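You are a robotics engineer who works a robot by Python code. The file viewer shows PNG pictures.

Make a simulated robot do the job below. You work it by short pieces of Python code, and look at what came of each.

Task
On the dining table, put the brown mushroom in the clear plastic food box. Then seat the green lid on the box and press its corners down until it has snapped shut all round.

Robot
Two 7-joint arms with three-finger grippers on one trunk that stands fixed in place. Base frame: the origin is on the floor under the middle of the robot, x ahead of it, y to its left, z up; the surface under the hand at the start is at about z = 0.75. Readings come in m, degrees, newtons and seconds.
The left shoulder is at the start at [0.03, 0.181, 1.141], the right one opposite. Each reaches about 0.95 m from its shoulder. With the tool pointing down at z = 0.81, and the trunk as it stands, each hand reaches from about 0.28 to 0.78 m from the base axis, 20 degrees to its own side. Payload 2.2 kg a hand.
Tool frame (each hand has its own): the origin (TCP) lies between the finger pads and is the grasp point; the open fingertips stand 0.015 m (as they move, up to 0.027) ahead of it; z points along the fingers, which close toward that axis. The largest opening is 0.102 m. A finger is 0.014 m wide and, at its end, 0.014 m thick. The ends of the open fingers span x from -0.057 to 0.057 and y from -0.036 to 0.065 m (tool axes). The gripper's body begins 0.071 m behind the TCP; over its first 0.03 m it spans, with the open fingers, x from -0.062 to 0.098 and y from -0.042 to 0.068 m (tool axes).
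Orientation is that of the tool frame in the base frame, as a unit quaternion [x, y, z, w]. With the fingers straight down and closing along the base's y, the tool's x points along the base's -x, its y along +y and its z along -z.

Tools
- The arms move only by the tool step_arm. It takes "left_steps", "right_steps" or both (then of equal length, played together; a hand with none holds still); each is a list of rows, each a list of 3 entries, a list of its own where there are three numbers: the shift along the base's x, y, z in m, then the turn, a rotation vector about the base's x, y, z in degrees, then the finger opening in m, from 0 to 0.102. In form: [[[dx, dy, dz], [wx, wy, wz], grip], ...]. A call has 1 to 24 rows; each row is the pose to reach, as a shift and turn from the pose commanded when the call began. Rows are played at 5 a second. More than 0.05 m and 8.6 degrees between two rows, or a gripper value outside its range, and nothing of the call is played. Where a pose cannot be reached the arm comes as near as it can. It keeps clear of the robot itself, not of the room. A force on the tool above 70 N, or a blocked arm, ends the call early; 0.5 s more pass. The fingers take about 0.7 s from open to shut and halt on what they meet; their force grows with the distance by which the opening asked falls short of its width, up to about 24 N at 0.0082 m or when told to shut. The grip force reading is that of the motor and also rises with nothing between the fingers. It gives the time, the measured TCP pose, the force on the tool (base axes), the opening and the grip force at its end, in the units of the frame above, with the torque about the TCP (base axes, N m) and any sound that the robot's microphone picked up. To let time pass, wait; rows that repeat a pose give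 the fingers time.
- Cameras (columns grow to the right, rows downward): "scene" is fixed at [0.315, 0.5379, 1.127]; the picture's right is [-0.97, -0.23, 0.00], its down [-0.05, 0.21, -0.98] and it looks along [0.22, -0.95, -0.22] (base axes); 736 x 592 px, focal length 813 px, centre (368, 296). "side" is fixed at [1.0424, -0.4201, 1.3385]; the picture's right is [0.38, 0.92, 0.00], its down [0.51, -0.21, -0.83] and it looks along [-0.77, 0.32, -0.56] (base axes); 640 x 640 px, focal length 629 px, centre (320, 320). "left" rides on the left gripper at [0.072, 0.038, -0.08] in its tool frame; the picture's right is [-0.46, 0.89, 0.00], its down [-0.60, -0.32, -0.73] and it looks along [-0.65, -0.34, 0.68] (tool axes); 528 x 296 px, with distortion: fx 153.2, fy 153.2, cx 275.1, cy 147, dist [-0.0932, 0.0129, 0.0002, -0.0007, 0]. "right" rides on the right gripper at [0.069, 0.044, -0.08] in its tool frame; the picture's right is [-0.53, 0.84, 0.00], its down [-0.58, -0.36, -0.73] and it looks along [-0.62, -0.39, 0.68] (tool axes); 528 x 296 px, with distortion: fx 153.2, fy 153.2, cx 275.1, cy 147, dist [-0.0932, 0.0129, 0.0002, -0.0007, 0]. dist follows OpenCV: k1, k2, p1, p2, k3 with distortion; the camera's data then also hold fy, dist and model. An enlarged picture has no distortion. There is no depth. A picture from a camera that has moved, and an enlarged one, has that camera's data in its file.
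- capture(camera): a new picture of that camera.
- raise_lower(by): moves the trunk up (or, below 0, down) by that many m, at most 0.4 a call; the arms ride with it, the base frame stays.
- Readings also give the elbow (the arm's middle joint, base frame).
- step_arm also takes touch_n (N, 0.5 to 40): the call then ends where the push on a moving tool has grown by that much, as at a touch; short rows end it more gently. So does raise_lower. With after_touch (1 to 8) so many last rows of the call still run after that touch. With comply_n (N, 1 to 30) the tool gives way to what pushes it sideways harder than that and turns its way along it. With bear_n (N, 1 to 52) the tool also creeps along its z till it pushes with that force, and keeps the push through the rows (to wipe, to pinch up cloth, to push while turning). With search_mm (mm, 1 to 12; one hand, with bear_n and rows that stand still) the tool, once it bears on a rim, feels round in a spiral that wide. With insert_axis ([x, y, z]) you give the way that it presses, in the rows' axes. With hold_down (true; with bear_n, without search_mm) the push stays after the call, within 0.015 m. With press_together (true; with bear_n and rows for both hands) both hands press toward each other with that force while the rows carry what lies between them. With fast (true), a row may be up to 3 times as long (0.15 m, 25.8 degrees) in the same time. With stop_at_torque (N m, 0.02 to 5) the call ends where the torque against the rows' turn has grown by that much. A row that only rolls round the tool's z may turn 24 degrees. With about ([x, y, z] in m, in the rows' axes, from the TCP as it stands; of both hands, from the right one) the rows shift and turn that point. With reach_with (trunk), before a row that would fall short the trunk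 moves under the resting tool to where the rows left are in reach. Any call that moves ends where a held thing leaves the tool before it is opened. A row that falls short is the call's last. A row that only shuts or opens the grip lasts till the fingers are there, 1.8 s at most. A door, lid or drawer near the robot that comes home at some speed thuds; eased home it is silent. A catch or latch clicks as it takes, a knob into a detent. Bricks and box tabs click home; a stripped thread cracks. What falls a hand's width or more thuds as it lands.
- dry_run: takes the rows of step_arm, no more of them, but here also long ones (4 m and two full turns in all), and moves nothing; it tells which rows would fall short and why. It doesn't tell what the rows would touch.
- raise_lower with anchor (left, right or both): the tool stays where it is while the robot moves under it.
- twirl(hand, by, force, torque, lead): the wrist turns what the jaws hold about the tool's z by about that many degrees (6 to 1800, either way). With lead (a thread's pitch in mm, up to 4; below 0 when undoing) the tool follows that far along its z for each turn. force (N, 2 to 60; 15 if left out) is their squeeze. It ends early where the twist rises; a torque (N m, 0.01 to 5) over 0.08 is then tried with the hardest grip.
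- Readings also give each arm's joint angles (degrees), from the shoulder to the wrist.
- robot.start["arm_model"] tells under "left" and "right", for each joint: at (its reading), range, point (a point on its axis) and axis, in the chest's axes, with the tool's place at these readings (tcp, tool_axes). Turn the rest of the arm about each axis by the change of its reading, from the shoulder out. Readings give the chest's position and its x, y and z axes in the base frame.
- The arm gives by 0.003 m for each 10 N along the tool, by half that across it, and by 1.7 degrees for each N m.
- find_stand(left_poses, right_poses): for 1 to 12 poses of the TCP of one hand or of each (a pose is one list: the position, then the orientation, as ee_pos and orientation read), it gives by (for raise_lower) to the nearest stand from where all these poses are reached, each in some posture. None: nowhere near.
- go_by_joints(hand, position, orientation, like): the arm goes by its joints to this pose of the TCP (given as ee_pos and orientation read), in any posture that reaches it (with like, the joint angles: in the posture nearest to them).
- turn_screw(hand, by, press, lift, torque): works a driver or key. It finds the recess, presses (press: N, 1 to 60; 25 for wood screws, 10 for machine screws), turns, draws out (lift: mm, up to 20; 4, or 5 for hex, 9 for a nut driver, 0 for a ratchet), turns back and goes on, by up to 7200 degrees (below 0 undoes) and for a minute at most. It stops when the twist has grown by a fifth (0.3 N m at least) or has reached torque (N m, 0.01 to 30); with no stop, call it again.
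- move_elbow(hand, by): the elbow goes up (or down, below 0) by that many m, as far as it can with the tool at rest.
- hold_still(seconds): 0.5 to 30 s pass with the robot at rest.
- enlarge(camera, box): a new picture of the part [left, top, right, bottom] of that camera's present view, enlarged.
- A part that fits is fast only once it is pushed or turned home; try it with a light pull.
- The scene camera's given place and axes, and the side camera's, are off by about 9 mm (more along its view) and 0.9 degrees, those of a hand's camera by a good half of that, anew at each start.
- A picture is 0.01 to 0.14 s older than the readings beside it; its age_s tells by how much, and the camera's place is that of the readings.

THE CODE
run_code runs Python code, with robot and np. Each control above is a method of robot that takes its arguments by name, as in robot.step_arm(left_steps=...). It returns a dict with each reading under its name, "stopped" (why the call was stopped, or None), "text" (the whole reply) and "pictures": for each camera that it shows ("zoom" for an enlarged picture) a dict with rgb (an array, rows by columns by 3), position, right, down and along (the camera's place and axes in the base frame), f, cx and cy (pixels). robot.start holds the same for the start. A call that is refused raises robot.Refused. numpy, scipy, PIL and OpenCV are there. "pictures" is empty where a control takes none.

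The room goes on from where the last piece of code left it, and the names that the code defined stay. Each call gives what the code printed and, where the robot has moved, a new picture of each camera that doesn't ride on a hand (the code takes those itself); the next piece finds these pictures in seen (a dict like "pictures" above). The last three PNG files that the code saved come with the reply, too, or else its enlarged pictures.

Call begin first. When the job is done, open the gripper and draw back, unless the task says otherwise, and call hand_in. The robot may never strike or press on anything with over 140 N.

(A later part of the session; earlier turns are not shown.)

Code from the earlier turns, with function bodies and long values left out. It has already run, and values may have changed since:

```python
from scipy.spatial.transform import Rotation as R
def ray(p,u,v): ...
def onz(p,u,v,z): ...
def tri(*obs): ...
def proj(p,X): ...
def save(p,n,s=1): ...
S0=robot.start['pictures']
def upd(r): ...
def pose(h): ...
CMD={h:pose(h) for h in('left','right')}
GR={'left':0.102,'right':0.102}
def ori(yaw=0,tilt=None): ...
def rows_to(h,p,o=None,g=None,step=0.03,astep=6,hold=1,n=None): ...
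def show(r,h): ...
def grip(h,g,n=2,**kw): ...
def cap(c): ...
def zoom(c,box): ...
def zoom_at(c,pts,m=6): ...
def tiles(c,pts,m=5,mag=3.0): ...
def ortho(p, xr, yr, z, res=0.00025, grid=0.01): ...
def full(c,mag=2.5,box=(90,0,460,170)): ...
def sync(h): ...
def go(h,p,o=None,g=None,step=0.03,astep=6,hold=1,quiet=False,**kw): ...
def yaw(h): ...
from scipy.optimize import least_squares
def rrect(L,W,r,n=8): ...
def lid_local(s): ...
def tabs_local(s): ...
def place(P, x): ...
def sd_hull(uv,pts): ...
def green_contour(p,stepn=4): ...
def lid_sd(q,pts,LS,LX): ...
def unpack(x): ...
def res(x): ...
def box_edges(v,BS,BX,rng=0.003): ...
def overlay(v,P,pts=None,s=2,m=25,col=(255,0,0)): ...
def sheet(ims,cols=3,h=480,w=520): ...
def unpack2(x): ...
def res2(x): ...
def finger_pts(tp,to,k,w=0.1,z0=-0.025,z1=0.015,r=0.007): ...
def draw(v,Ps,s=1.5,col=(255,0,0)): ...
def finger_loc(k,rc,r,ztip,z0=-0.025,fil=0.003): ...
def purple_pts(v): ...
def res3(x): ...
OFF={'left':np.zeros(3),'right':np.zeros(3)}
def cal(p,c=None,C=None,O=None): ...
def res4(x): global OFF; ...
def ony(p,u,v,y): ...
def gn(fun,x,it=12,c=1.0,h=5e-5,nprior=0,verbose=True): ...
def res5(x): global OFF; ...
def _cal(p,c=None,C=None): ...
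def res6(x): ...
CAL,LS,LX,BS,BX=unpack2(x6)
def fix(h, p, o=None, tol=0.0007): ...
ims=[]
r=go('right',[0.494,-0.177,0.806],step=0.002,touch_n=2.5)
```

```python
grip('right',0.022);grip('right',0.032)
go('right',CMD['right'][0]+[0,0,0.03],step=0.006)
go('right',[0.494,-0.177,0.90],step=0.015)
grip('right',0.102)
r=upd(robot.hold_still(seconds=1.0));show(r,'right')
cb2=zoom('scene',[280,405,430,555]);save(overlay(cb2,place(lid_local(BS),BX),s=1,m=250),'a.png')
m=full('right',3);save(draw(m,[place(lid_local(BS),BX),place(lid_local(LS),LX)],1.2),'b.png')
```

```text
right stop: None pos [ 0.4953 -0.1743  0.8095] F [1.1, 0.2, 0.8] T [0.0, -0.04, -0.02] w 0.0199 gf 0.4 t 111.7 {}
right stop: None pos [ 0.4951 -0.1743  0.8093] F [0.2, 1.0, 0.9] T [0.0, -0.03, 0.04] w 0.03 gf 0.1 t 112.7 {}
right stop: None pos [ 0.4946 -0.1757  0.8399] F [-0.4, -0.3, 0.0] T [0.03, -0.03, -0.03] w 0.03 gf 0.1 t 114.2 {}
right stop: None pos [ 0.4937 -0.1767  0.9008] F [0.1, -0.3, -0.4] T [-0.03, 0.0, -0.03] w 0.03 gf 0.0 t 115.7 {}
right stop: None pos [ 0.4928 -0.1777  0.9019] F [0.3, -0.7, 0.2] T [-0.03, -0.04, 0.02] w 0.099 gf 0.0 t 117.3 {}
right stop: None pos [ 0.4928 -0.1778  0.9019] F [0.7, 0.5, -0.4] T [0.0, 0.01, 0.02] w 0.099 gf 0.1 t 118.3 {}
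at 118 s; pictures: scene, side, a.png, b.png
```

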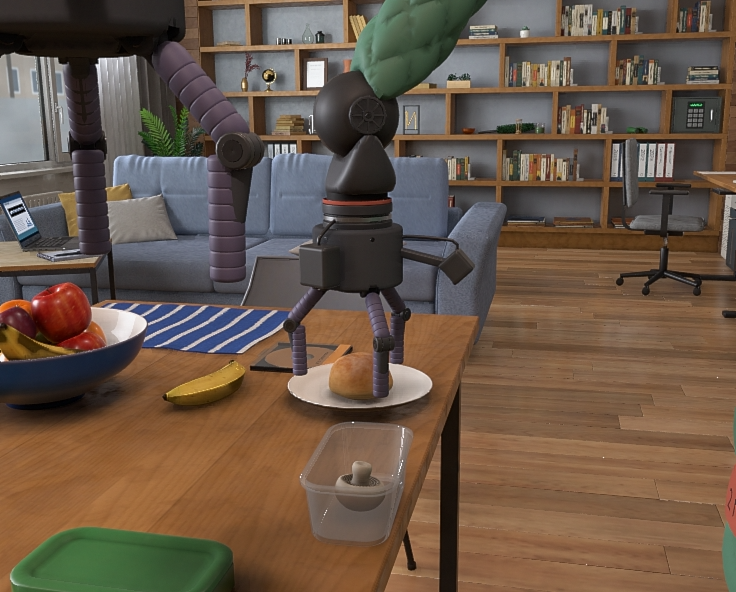

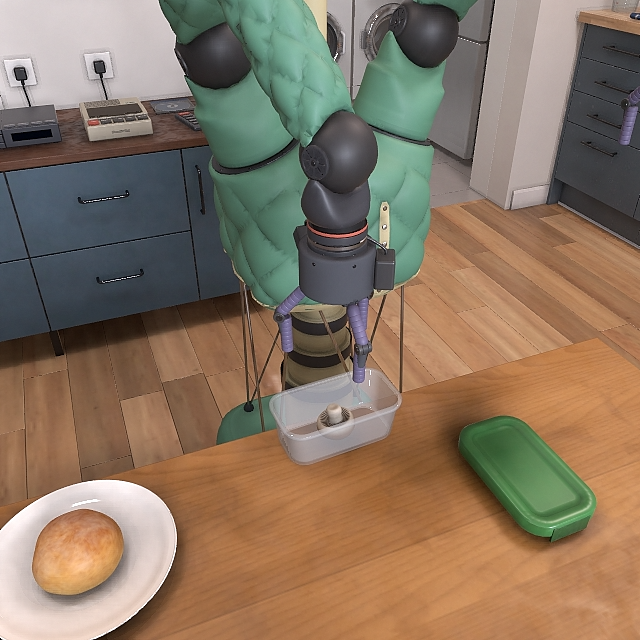

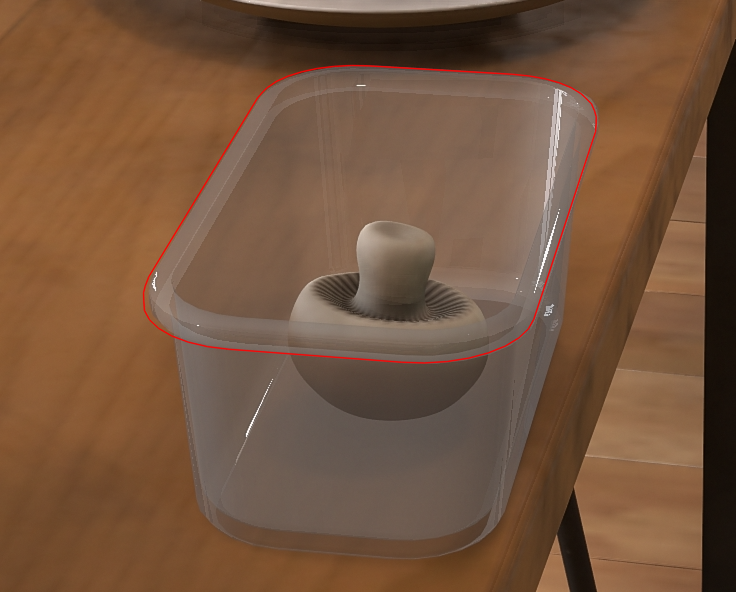

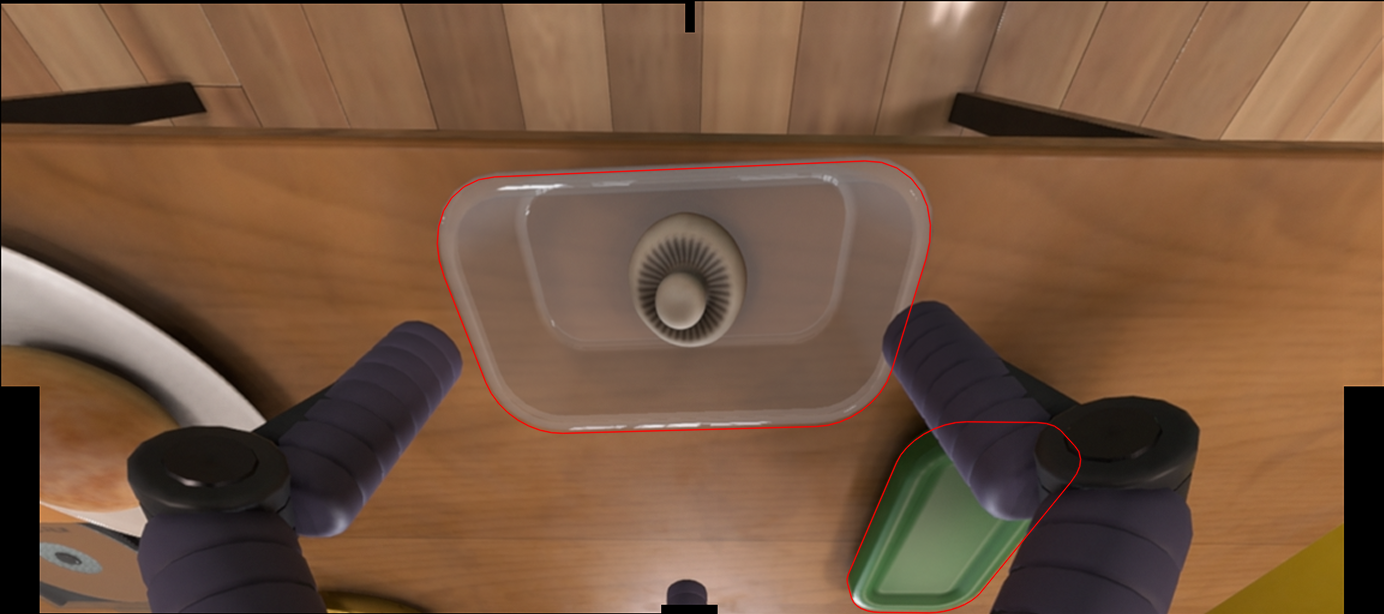

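```python
def hands_for(c,th,z,d=0.1084):
    # th: direction (deg) from lid centre to the left hand
    u=np.array([np.cos(np.radians(th)),np.sin(np.radians(th)),0]);c=np.array([c[0],c[1],z])
    return (c+d*u,ori(th-90)),(c-d*u,ori(th-30))
L=[];Rr=[]
for c,th,z in [((0.6504,0),0,0.781),((0.6504,0),0,0.84),((0.62,0.06),45,0.79),((0.6,0.06),92.6,0.79),((0.494,-0.177),92.6,0.82),((0.494,-0.177),92.6,0.88)]:
    l,r_=hands_for(c,th,z,0.118);L.append(l[0].tolist()+l[1].as_quat().tolist());Rr.append(r_[0].tolist()+r_[1].as_quat().tolist())
print(robot.find_stand(left_poses=L,right_poses=Rr))
def row(h,p,o,g):
    p0,o0=CMD[h];return [(np.array(p)-p0).tolist(),(o*o0.inv()).as_rotvec(degrees=True).tolist(),g]
ls=[];rs=[]
for c,th,z in [((0.6504,0.0),0,0.88),((0.6504,0),0,0.781),((0.62,0.06),45,0.79),((0.6,0.06),92.6,0.79),((0.6,0.06),92.6,0.88),((0.494,-0.177),92.6,0.88),((0.494,-0.177),92.6,0.82)]:
    l,r_=hands_for(c,th,z,0.112);ls.append(row('left',*l,0.0726));rs.append(row('right',*r_,0.0726))
print(robot.dry_run(left_steps=ls,right_steps=rs)['text'])
```

```text
{'stopped': None, 'text': 'by: None', 'by': None, 'pictures': {}}
left hand would fall short: row 1, 2, 3 (row 1: the arm is stretched; short by 0.034 m and 5.0 degrees; another posture of the arm reaches the last pose; with reach_with the robot looks for a place from which the rows are in reach)
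at 118 s; pictures: scene, side
```

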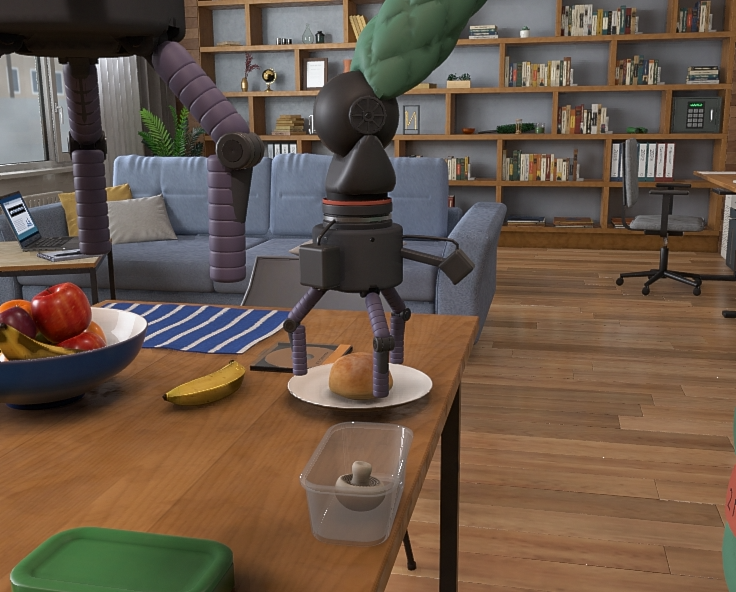

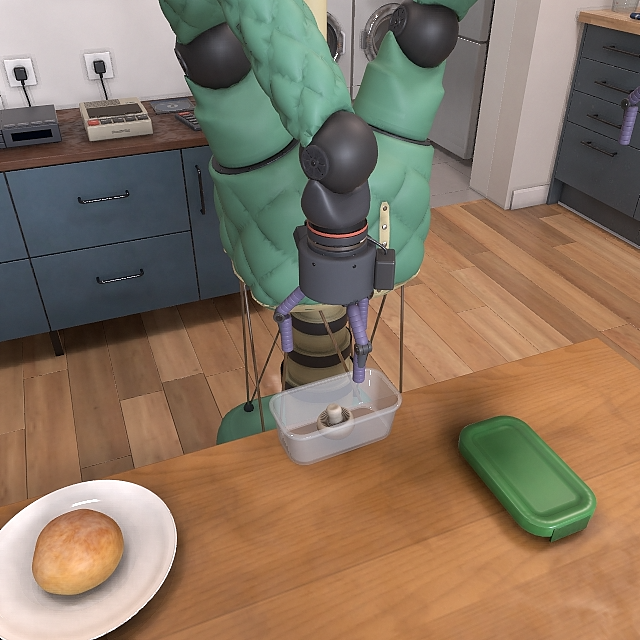

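```python
go('right',[0.50,-0.33,0.93],ori(62.6),g=0.0726)
go('left',[0.62,0.05,0.90],ori(0),g=0.04)
go('left',[0.6504,-0.007,0.83],step=0.02)
fix('left',np.array([0.6504,-0.007,0.83]))
r=go('left',[0.6504,-0.007,0.788],step=0.002,touch_n=2.5)
save(zoom('side',[440,380,620,560]),'a.png')
save(full('left',3,box=(150,10,400,190)),'b.png')
```

```text
right stop: None pos [ 0.4999 -0.3317  0.9301] F [0.0, -0.1, 0.6] T [0.02, -0.03, -0.01] w 0.0702 gf 0.1 t 120.2 {}
left stop: None pos [0.619  0.0498 0.9018] F [0.2, -0.1, 0.3] T [0.04, 0.02, 0.01] w 0.0376 gf 0.0 t 123.3 {}
left stop: None pos [ 0.6511 -0.0065  0.8326] F [0.9, -0.5, -0.5] T [-0.03, 0.01, 0.04] w 0.0376 gf 0.0 t 125.0 {}
left stop: None pos [ 0.6501 -0.006   0.829 ] F [-0.1, -0.4, -0.9] T [0.0, 0.01, -0.01] w 0.0376 gf 0.0 t 125.7 {}
left stop: stopped in row 17 (left hand): the force on the tool changed by as much as was asked; the commanded pose now lies on the row's line, as far along as the tool got pos [ 0.6505 -0.0049  0.8011] F [-0.3, -0.1, 0.1] T [0.01, -0.01, 0.0] w 0.0376 gf 0.0 t 129.5 {}
at 130 s; pictures: scene, side, a.png, b.png
```

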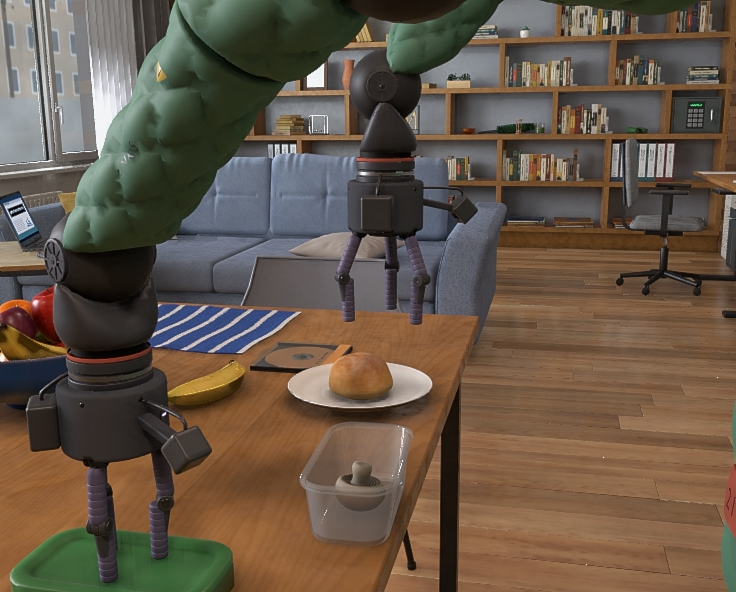

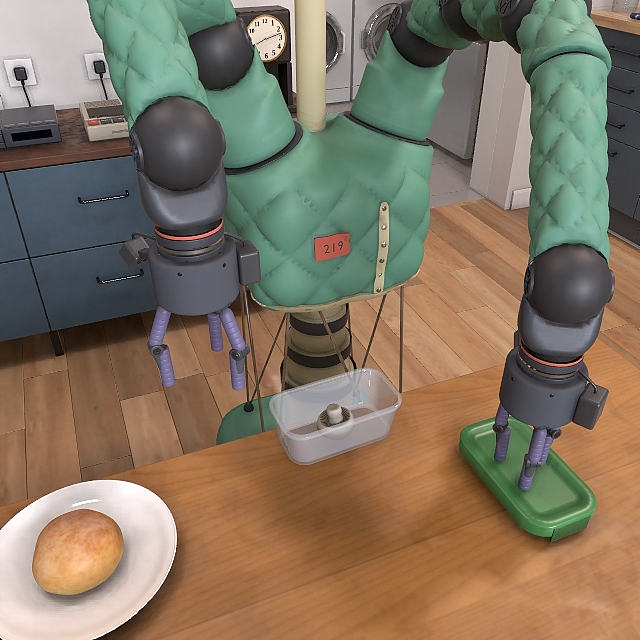

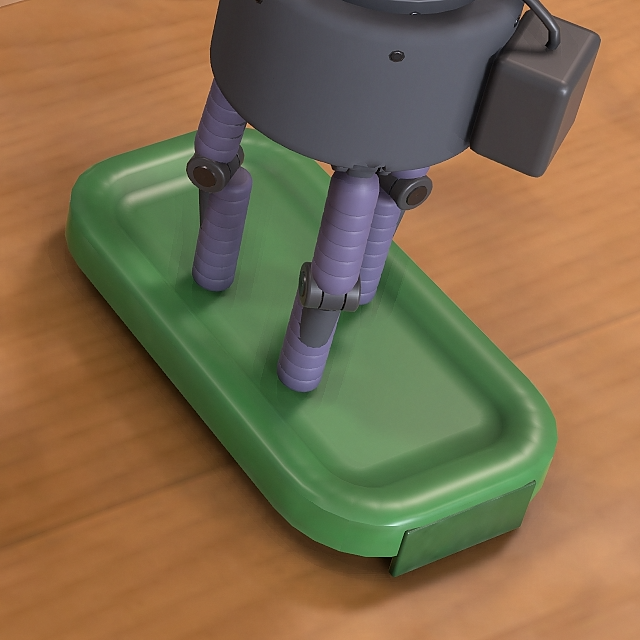

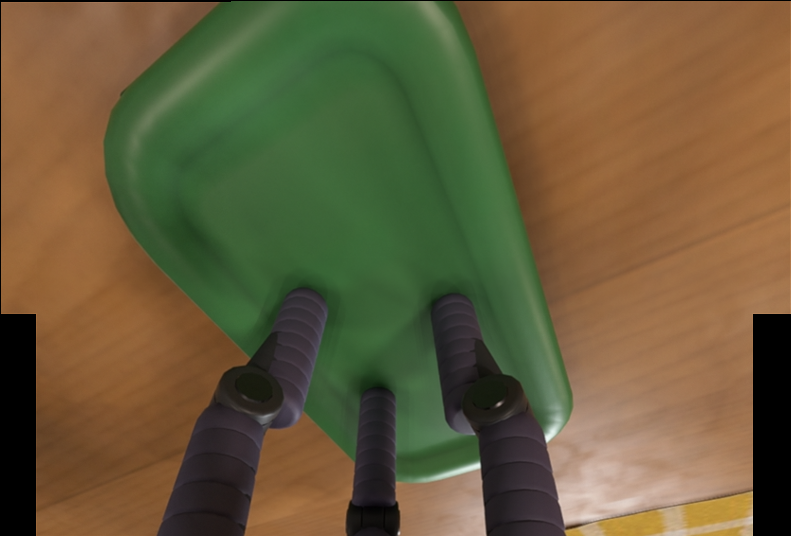

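```python
def fit_lid(views,x0,free=(0,1,3),gate=0.03,verbose=True):
    x=np.r_[x0,np.zeros(6-len(x0))];free=list(free)
    P=[(cal(v),green_contour(v,3)) for v in views]
    for g in(gate,gate/3,0.003):
        O=[]
        for q,p in P:
            if not len(p): continue
            s=np.linalg.norm(x[:3]-q['position'])/q['f'];k=np.abs(lid_sd(q,p,LS,x))*s<g
            if k.sum()>5: O.append((q,p[k],s))
        def fn(y):
            z=x.copy();z[free]=y;return np.concatenate([lid_sd(q,p,LS,z)*s*1000 for q,p,s in O])
        f=least_squares(fn,x[free],loss='soft_l1' if g>0.004 else 'cauchy',f_scale=0.5,x_scale=0.003,diff_step=None);x[free]=f.x
    if verbose: print('lid',x[:3],'yaw %.2f tilt %s'%(np.degrees(x[3]),np.degrees(x[4:]).round(2)),'res %.2f mm'%np.median(np.abs(f.fun)),[len(p) for q,p,s in O])
    return x
def sidez(x,m=25,c='side'):
    v=dict(S0[c]);v['cam']=c;uv=proj(cal(v),place(lid_local(LS),x));H,W=v['rgb'].shape[:2]
    lo=np.maximum(uv.min(0)-m,0);hi=np.minimum(uv.max(0)+m,[W,H]);return zoom(c,[*lo,*hi])
go('left',CMD['left'][0]+[0,0,0.03],step=0.01)
LXn=fit_lid([sidez(LX)],LX)
def push_pose(lx,dth,gap=0.0):
    # pose of the TCP with the thumb against the long side, lid turned by dth about its near tab
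    th=lx[3];u=np.array([np.cos(th),np.sin(th),0]);piv=np.array([lx[0],lx[1],0])-0.084*u
    Rz=R.from_euler('z',th+np.radians(dth))
    fc=np.array([0.084+0.045,-0.0487-0.007-gap,0]);tcp=fc-0.04*np.array([0.5,0.866,0])
    p=piv+Rz.apply(tcp);p[2]=0.786
    return p,ori(np.degrees(th)+dth-30)
def path(h,poses,g=None,hold=1,**kw):
    g=GR[h] if g is None else g
    rows=[row(h,p,o,g) for p,o in poses];rows+=rows[-1:]*hold
    r=upd(robot.step_arm(**{h+'_steps':rows},**kw));GR[h]=g
    CMD[h]=pose(h) if r['stopped'] else poses[-1]
    show(r,h)
    if np.linalg.norm(pose(h)[0]-poses[-1][0])>0.008 and not r['stopped']: print(r['text']);sync(h);raise RuntimeError('short')
    return r
p,o=push_pose(LXn,0,0.008)
go('left',p+[0,0,0.05],o,g=0.066);go('left',p,step=0.005,touch_n=4)
path('left',[push_pose(LXn,0,0.004),push_pose(LXn,0,0.0)]+[push_pose(LXn,a) for a in np.arange(2,31,2)])
th=LXn[3]+np.radians(30);guess=LXn.copy();guess[:2]+=0.084*(np.array([np.cos(th),np.sin(th)])-[np.cos(LXn[3]),np.sin(LXn[3])]);guess[3]=th
v=sidez(guess);m=full('left',2.5);LXn=fit_lid([v,m],guess);print(guess)
save(draw(v,[place(lid_local(LS),LXn)],1),'a.png');save(draw(m,[place(lid_local(LS),LXn)],1),'b.png')
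```

```text
left stop: None pos [ 0.6493 -0.005   0.8299] F [0.4, 0.4, 0.2] T [-0.02, -0.03, -0.03] w 0.0376 gf 0.1 t 130.6 {}
lid [ 0.6505 -0.0001  0.7756] yaw 0.05 tilt [0. 0.] res 0.06 mm [342]
left stop: None pos [ 0.6742 -0.0989  0.8344] F [-0.5, 0.3, 0.3] T [-0.01, 0.01, -0.02] w 0.0635 gf 0.1 t 132.2 {}
left stop: None pos [ 0.6753 -0.0988  0.7853] F [-0.5, 0.7, -0.5] T [0.0, -0.03, 0.01] w 0.0635 gf 0.0 t 135.6 {}
left stop: None pos [ 0.7051 -0.0261  0.7847] F [-0.3, -0.7, 0.5] T [0.01, -0.04, 0.0] w 0.0635 gf 0.1 t 139.5 {}
lid [0.6382 0.0433 0.7756] yaw 26.21 tilt [0. 0.] res 0.18 mm [207, 233]
[0.6392 0.0419 0.7756 0.5246 0.     0.    ]
at 139 s; pictures: scene, side, a.png, b.png
```

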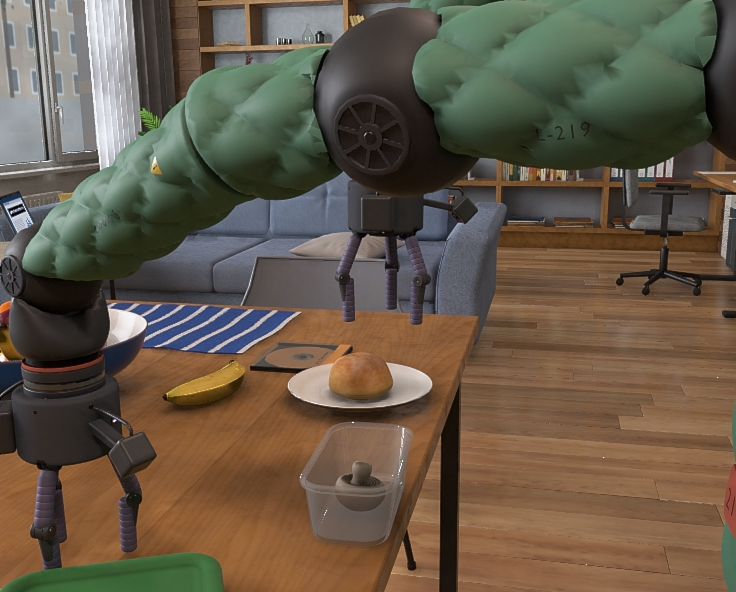

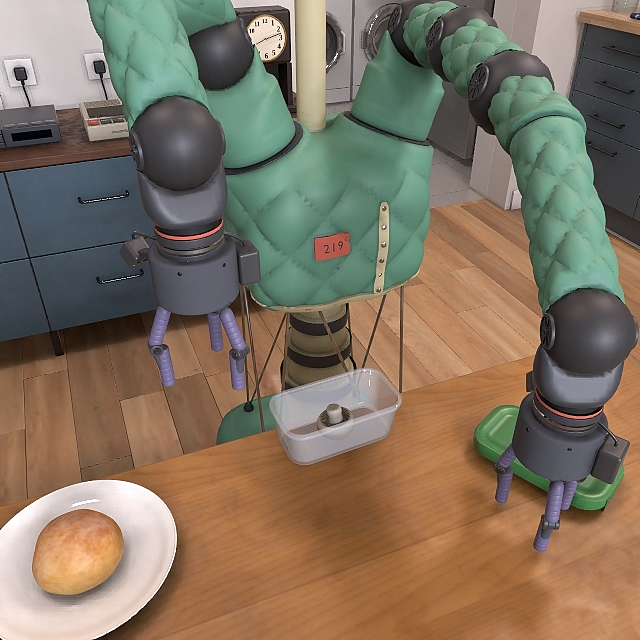

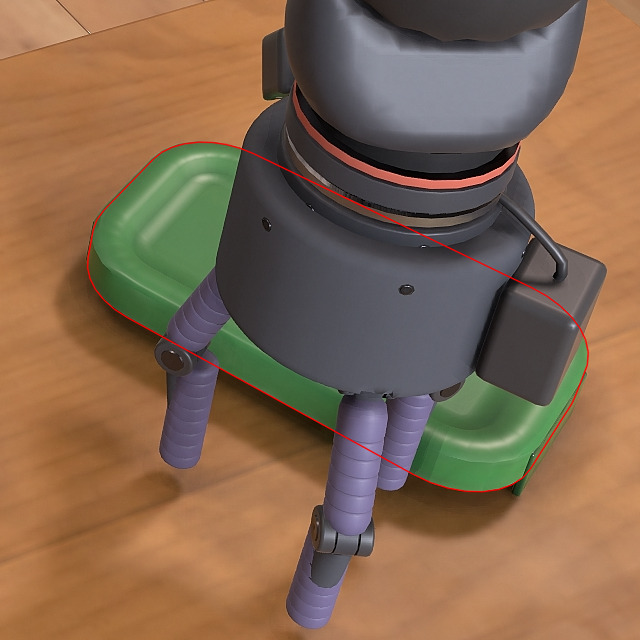

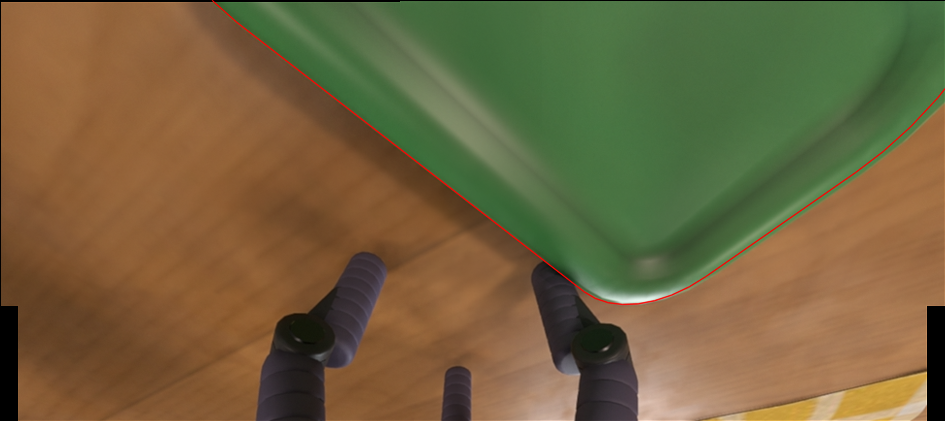

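```python
def stage(lx,dth):
    path('left',[push_pose(lx,0,0.001)]+[push_pose(lx,a) for a in np.arange(2,dth+1,2)])
    th=lx[3]+np.radians(dth-3);guess=lx.copy();guess[:2]+=0.09*(np.array([np.cos(th),np.sin(th)])-[np.cos(lx[3]),np.sin(lx[3])]);guess[3]=th
    v=sidez(guess);m=full('left',2.5);return fit_lid([v,m],guess),v,m
print(push_pose(LXn,0)[0],CMD['left'][0])
LXn,v,m=stage(LXn,34)
save(draw(m,[place(lid_local(LS),LXn)],1),'a.png')
LXn,v,m=stage(LXn,34)
save(draw(v,[place(lid_local(LS),LXn)],1),'b.png');save(draw(m,[place(lid_local(LS),LXn)],1),'c.png')
```

```text
[ 0.7005 -0.0267  0.786 ] [ 0.7061 -0.0238  0.786 ]
left stop: None pos [0.6948 0.0538 0.7856] F [-0.1, -1.2, 0.0] T [0.0, 0.05, 0.0] w 0.0635 gf 0.0 t 144.0 {}
lid [0.6017 0.0816 0.7756] yaw 56.10 tilt [0. 0.] res 0.08 mm [275, 235]
left stop: None pos [0.6441 0.1195 0.7852] F [1.2, 0.2, -0.7] T [-0.01, 0.0, 0.02] w 0.0635 gf 0.1 t 148.1 {}
lid [0.551  0.097  0.7756] yaw 86.20 tilt [0. 0.] res 0.16 mm [278, 238]
at 148 s; pictures: scene, side, a.png, b.png, c.png
```

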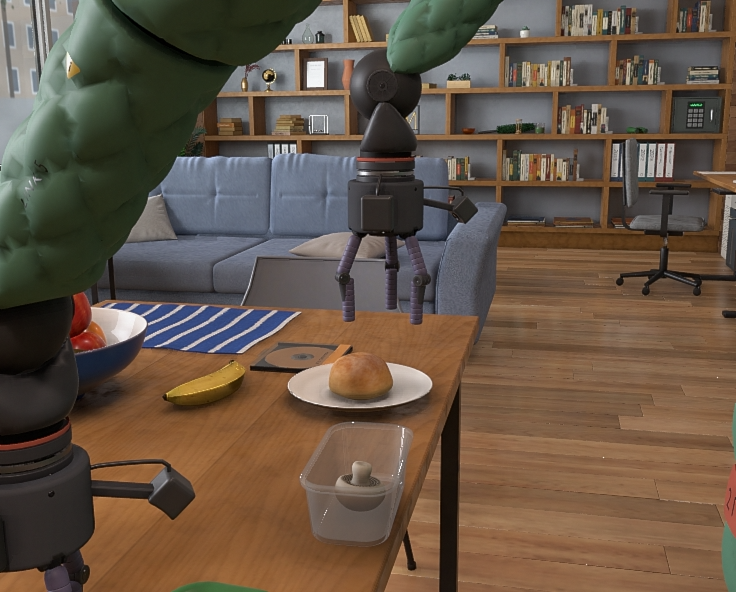

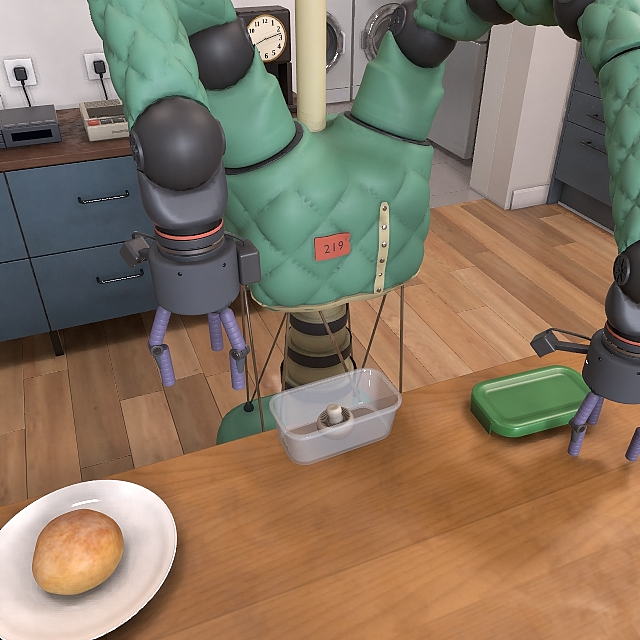

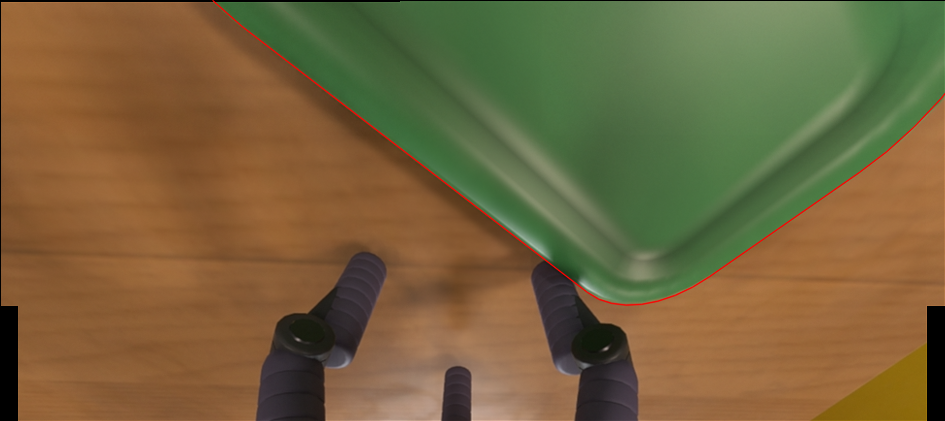

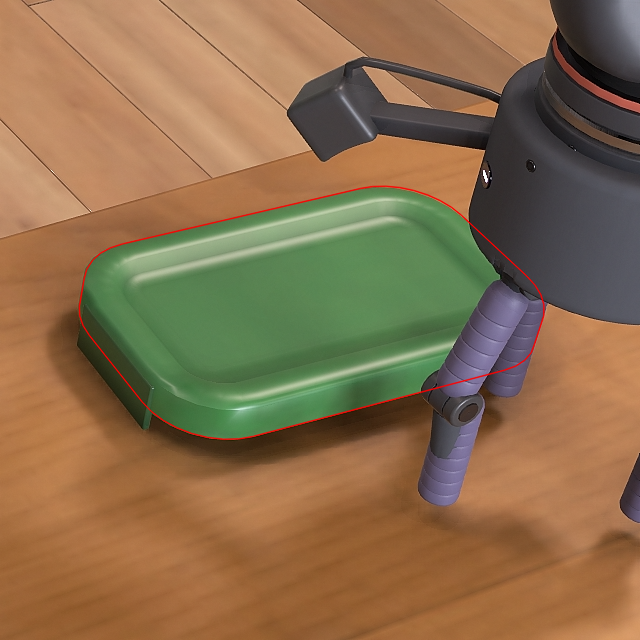

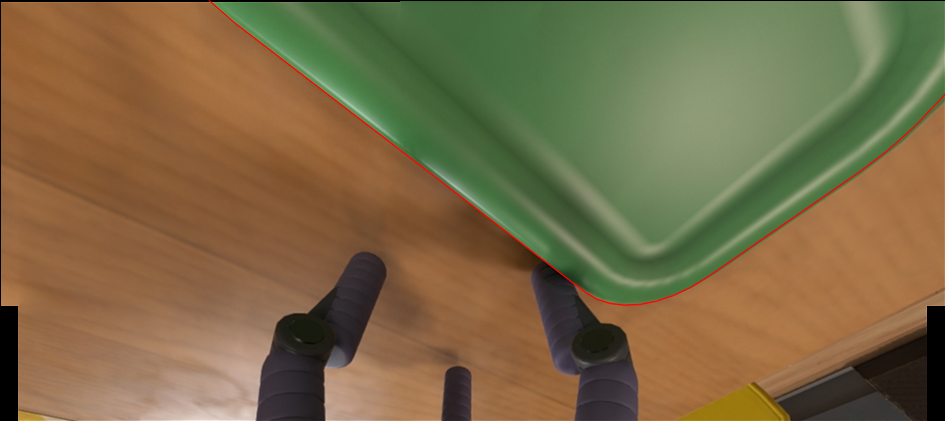

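```python
path('left',[push_pose(LXn,a) for a in (1,2.5,4,5.5,7.2)])
go('left',CMD['left'][0]+[0.012,0,0],step=0.006);go('left',CMD['left'][0]+[0,0,0.07],step=0.02)
g=LXn.copy();g[3]+=0.11;g[0]-=0.01
v=sidez(g);LXn=fit_lid([v],g)
th=np.degrees(LXn[3]);ls=[];rs=[]
for c,t_,z,d in [(LXn,th,0.85,0.12),(LXn,th,0.781,0.12),(LXn,th,0.781,0.105),(LXn,th,0.865,0.105),((0.494,-0.177),92.6,0.865,0.105),((0.494,-0.177),92.6,0.82,0.105),((0.494,-0.177),92.6,0.82,0.125)]:
    l,r_=hands_for(c,t_,z,d);ls.append(row('left',*l,0.0726));rs.append(row('right',*r_,0.0726))
print(robot.dry_run(left_steps=ls,right_steps=rs)['text'])
```

```text
left stop: None pos [0.6276 0.1262 0.785 ] F [0.5, 0.3, -0.6] T [0.0, 0.02, 0.0] w 0.0635 gf 0.1 t 149.6 {}
left stop: None pos [0.6392 0.126  0.7846] F [-0.9, 0.2, -0.8] T [-0.01, 0.0, 0.01] w 0.0635 gf 0.0 t 150.6 {}
left stop: None pos [0.6411 0.127  0.8539] F [0.5, 0.2, 0.0] T [0.01, -0.01, 0.02] w 0.0635 gf 0.0 t 152.0 {}
lid [0.5385 0.0947 0.7756] yaw 92.64 tilt [0. 0.] res 0.12 mm [319]
every row is in reach
at 152 s; pictures: scene, side, 412_zoom.png
```

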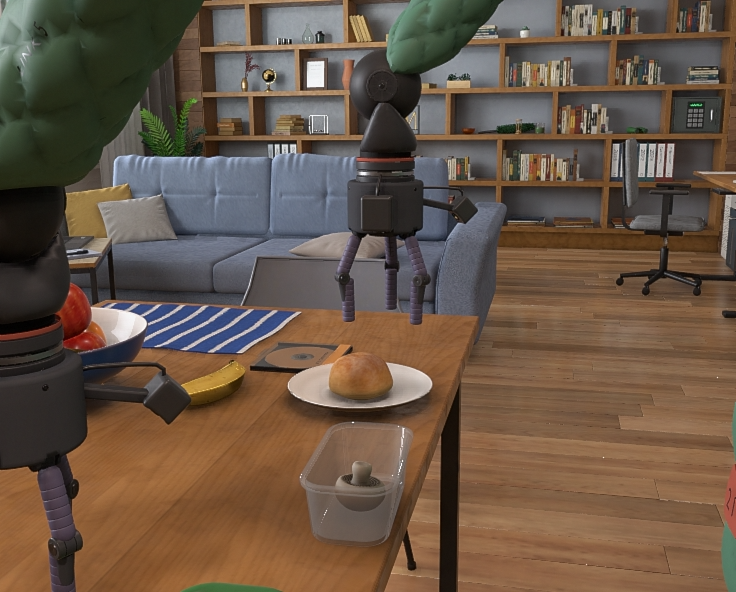

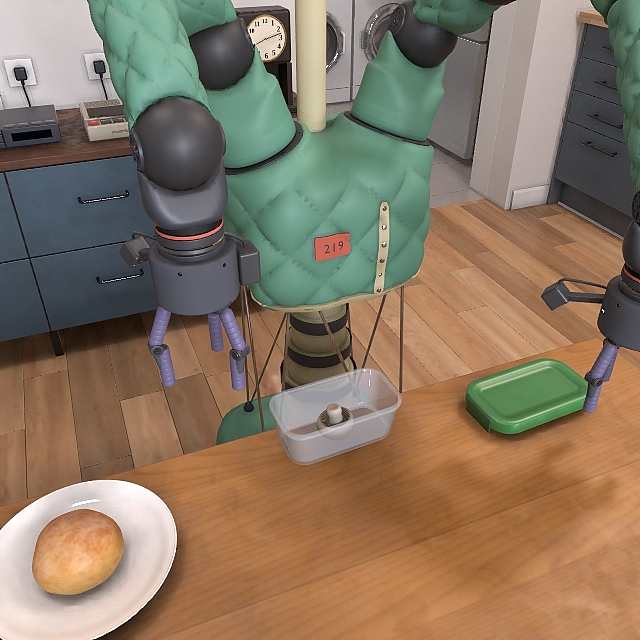

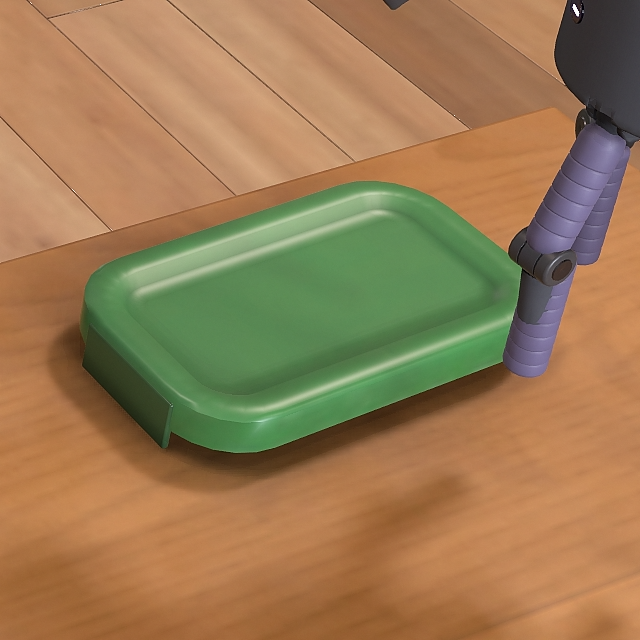

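```python
l,r_=hands_for(LXn,th,0.86,0.12)
go('left',l[0],l[1],g=0.0726)
go('right',[r_[0][0],r_[0][1],0.93],r_[1],g=0.0726);go('right',r_[0],r_[1])
l,r_=hands_for(LXn,th,0.812,0.12)
go('left',l[0],l[1],step=0.012);go('right',r_[0],r_[1],step=0.012)
fix('left',l[0]);fix('right',r_[0])
l,r_=hands_for(LXn,th,0.781,0.12)
go('left',l[0],l[1],step=0.004,touch_n=4);go('right',r_[0],r_[1],step=0.004,touch_n=4)
def fingers(h,w=None):
    p,o=pose(h);w=GR[h] if w is None else w
    d=w/2+0.0145-0.034;ext=0.027-0.047+np.sqrt(0.047**2-d*d)
    return [o.apply(finger_loc(k,w/2+0.007,0.007,ext))+p+OFF[h] for k in range(3)]
v=zoom('side',[400,300,640,480]);ml=full('left',2.5,box=(60,0,480,220));mr=full('right',2.5,box=(60,0,480,220))
LXn=fit_lid([v,ml,mr],LXn)
Ps=[place(lid_local(LS),LXn)]+fingers('left')+fingers('right')
save(draw(v,Ps,1.3),'a.png');save(draw(ml,Ps[:4],1),'b.png');save(draw(mr,Ps[:1]+Ps[4:],1),'c.png')
```

```text
left stop: None pos [0.5325 0.214  0.8598] F [-0.9, -0.5, -0.3] T [0.03, 0.0, 0.01] w 0.0704 gf 0.1 t 155.4 {}
right stop: None pos [ 0.54   -0.0272  0.932 ] F [0.0, -0.4, 0.4] T [-0.01, -0.01, -0.02] w 0.0702 gf 0.1 t 158.8 {}
right stop: None pos [ 0.5423 -0.0258  0.8601] F [-0.6, -1.0, 0.4] T [0.0, 0.02, -0.01] w 0.0702 gf 0.0 t 159.9 {}
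left stop: None pos [0.5332 0.2142 0.8112] F [-0.4, -0.3, -0.3] T [0.0, -0.02, -0.04] w 0.0704 gf 0.0 t 161.5 {}
right stop: None pos [ 0.5433 -0.0268  0.8138] F [-0.2, -0.4, -0.8] T [0.06, 0.03, -0.02] w 0.0702 gf 0.1 t 162.8 {}
left stop: None pos [0.5346 0.2169 0.8115] F [0.8, 0.2, 0.8] T [0.0, -0.03, -0.03] w 0.0704 gf 0.0 t 163.4 {}
right stop: None pos [ 0.5435 -0.0266  0.8121] F [0.7, -0.2, -0.6] T [-0.03, 0.0, 0.01] w 0.0702 gf 0.1 t 164.1 {}
left stop: None pos [0.533  0.216  0.7793] F [-0.3, 0.5, -1.3] T [0.0, 0.0, 0.01] w 0.0704 gf 0.0 t 166.1 {}
right stop: None pos [ 0.5433 -0.0258  0.7807] F [-0.2, 0.0, 0.3] T [-0.02, 0.03, -0.01] w 0.0702 gf 0.0 t 168.2 {}
lid [0.5384 0.0948 0.7756] yaw 92.79 tilt [0. 0.] res 0.29 mm [213, 173, 206]
at 168 s; pictures: scene, side, a.png, b.png, c.png
```

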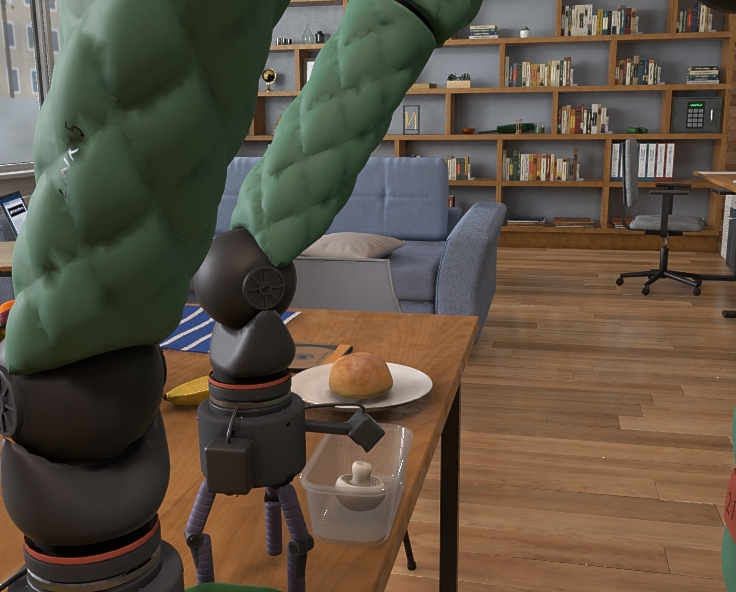

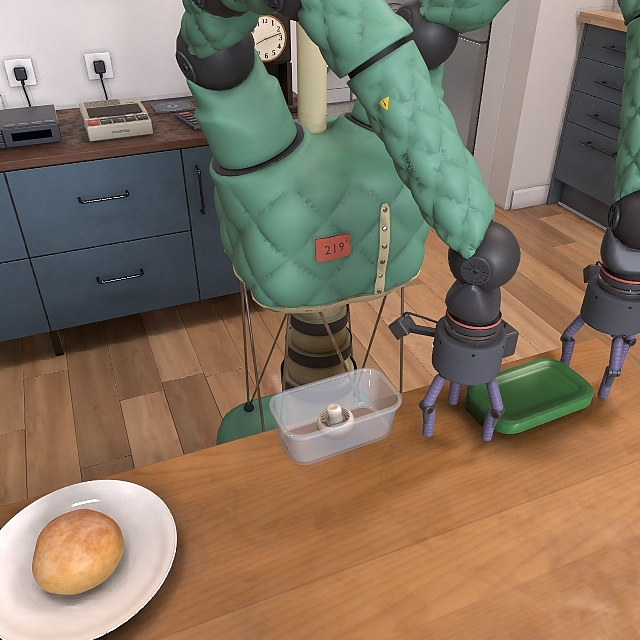

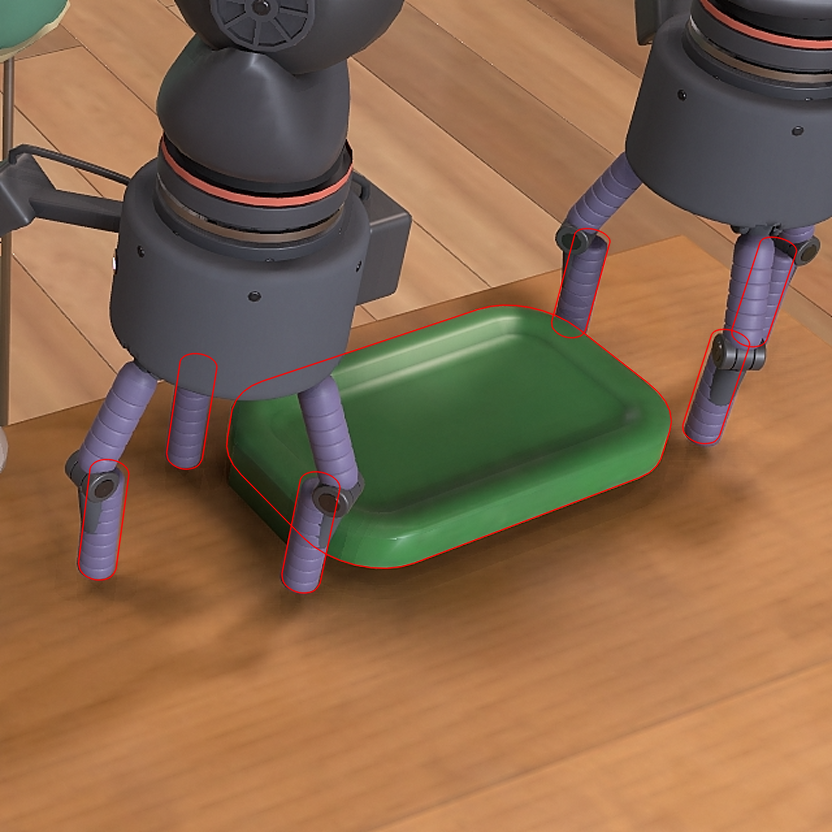

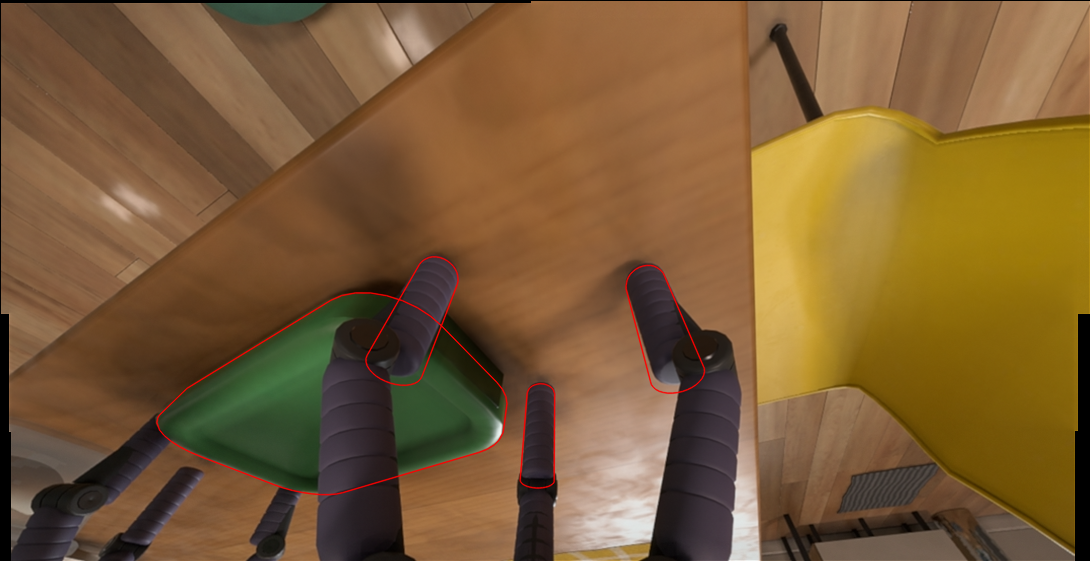

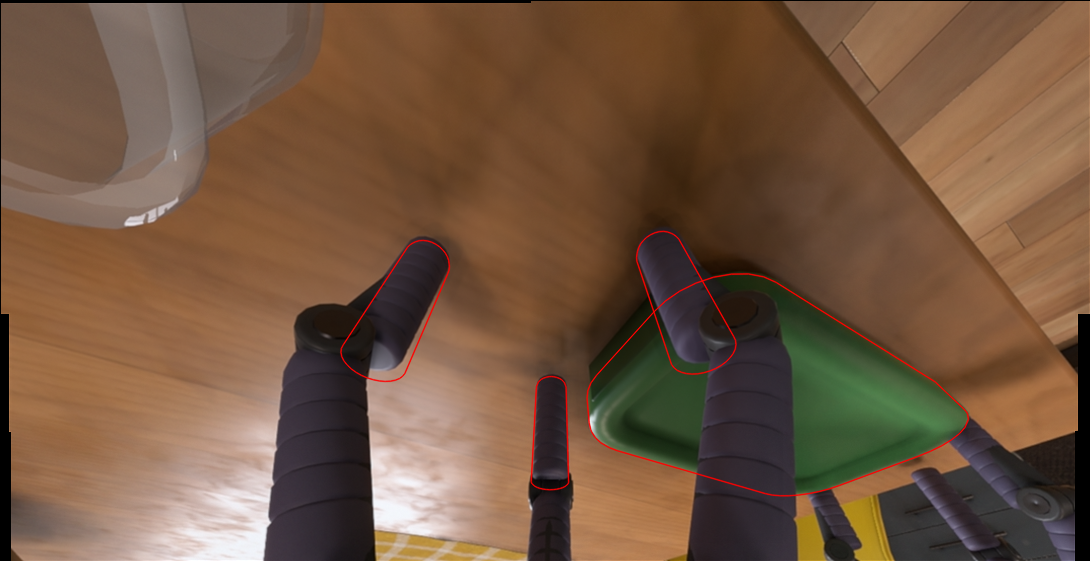

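```python
def show2(r):
    show(r,'left');show(r,'right');print('  gap %.4f'%np.linalg.norm(pose('left')[0]-pose('right')[0]),'yaws',yaw('left'),yaw('right'))
def both(dl,dr,n=4,hold=2,wl=(0,0,0),wr=(0,0,0),**kw):
    dl,dr,wl,wr=map(lambda a:np.array(a,float),(dl,dr,wl,wr))
    f=[min(i+1,n)/n for i in range(n+hold)]
    r=upd(robot.step_arm(left_steps=[[(dl*a).tolist(),(wl*a).tolist(),GR['left']] for a in f],right_steps=[[(dr*a).tolist(),(wr*a).tolist(),GR['right']] for a in f],**kw))
    if r['stopped'] or kw.get('bear_n'): sync('left');sync('right')
    else:
        CMD['left']=(CMD['left'][0]+dl,R.from_rotvec(wl,degrees=True)*CMD['left'][1]);CMD['right']=(CMD['right'][0]+dr,R.from_rotvec(wr,degrees=True)*CMD['right'][1])
    show2(r);return r
U=np.array([np.cos(LXn[3]),np.sin(LXn[3]),0])
both(-0.010*U+[0,0,0.001],0.0095*U,n=5)
def mid(): return ((pose('left')[0]-pose('right')[0])/2+[0,0,-0.013]).tolist()
r=both([0,0,0],[0,0,0],n=1,hold=7,bear_n=10,press_together=True,about=mid());print(r['text'])
v=zoom('side',[400,300,640,480]);LXn=fit_lid([v],LXn)
save(draw(v,[place(lid_local(LS),LXn)],1.3),'a.png')
```

```text
left stop: None pos [0.534  0.2067 0.7797] F [-0.2, 0.5, 0.2] T [-0.01, 0.0, 0.0] w 0.0704 gf 0.1 t 169.6 {}
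right stop: None pos [ 0.5436 -0.017   0.7808] F [0.0, -0.2, -0.4] T [0.01, 0.0, -0.01] w 0.0702 gf 0.2 t 169.6 {}
  gap 0.2239 yaws [0.     0.1146 2.8642] [ 0.      0.1205 62.5169]
left stop: None pos [0.5345 0.1924 0.782 ] F [-0.6, 12.6, -0.1] T [0.14, 0.02, -0.04] w 0.0698 gf 0.0 t 171.5 {}
right stop: None pos [ 0.5436 -0.0038  0.7802] F [1.6, -12.2, 1.7] T [-0.09, 0.02, -0.03] w 0.0702 gf 0.1 t 171.5 {}
  gap 0.1964 yaws [0.3437 0.1146 2.6351] [-0.2408  0.4815 62.3592]
clock: 171.5
left_ee_pos: [0.5345, 0.1924, 0.782]
left_orientation: [-0.023, 1.0, 0.003, -0.001]
left_force: [-0.6, 12.6, -0.1]
left_mean force: [-0.2, 3.21, 0.06]
left_wrist_torque: [0.14, 0.02, -0.04]
left_gripper_width: 0.0698
left_grip_force: 0.0
left_joint angles: [6.0, 45.5, 19.2, 89.4, -42.8, 30.9, 34.7]
left_elbow: [0.3517, 0.2728, 1.2971]
right_ee_pos: [0.5436, -0.0038, 0.7802]
right_orientation: [-0.518, 0.856, -0.002, -0.004]
right_force: [1.6, -12.2, 1.7]
right_mean force: [0.42, -3.13, 0.18]
right_wrist_torque: [-0.09, 0.02, -0.03]
right_gripper_width: 0.0702
right_grip_force: 0.1
right_joint angles: [-13.7, 53.2, 25.2, 75.9, -35.1, 36.1, -18.1]
right_elbow: [0.3627, -0.144, 1.2767]
left joints allow a turn about the tool's z of: [210.0, -140.0]
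right joints allow a turn about the tool's z of: [200.0, -150.0]
trunk travel left (down, up): [-0.229, 0.311]
chest position: [0.0039, 0.0002, 1.1411]
chest axes: [[1.0, 0.0, -0.0037], [0.0, 1.0, -0.0007], [0.0037, 0.0007, 1.0]]
lid [0.5388 0.0954 0.7756] yaw 92.52 tilt [0. 0.] res 0.09 mm [170]
at 172 s; pictures: scene, side, a.png
```

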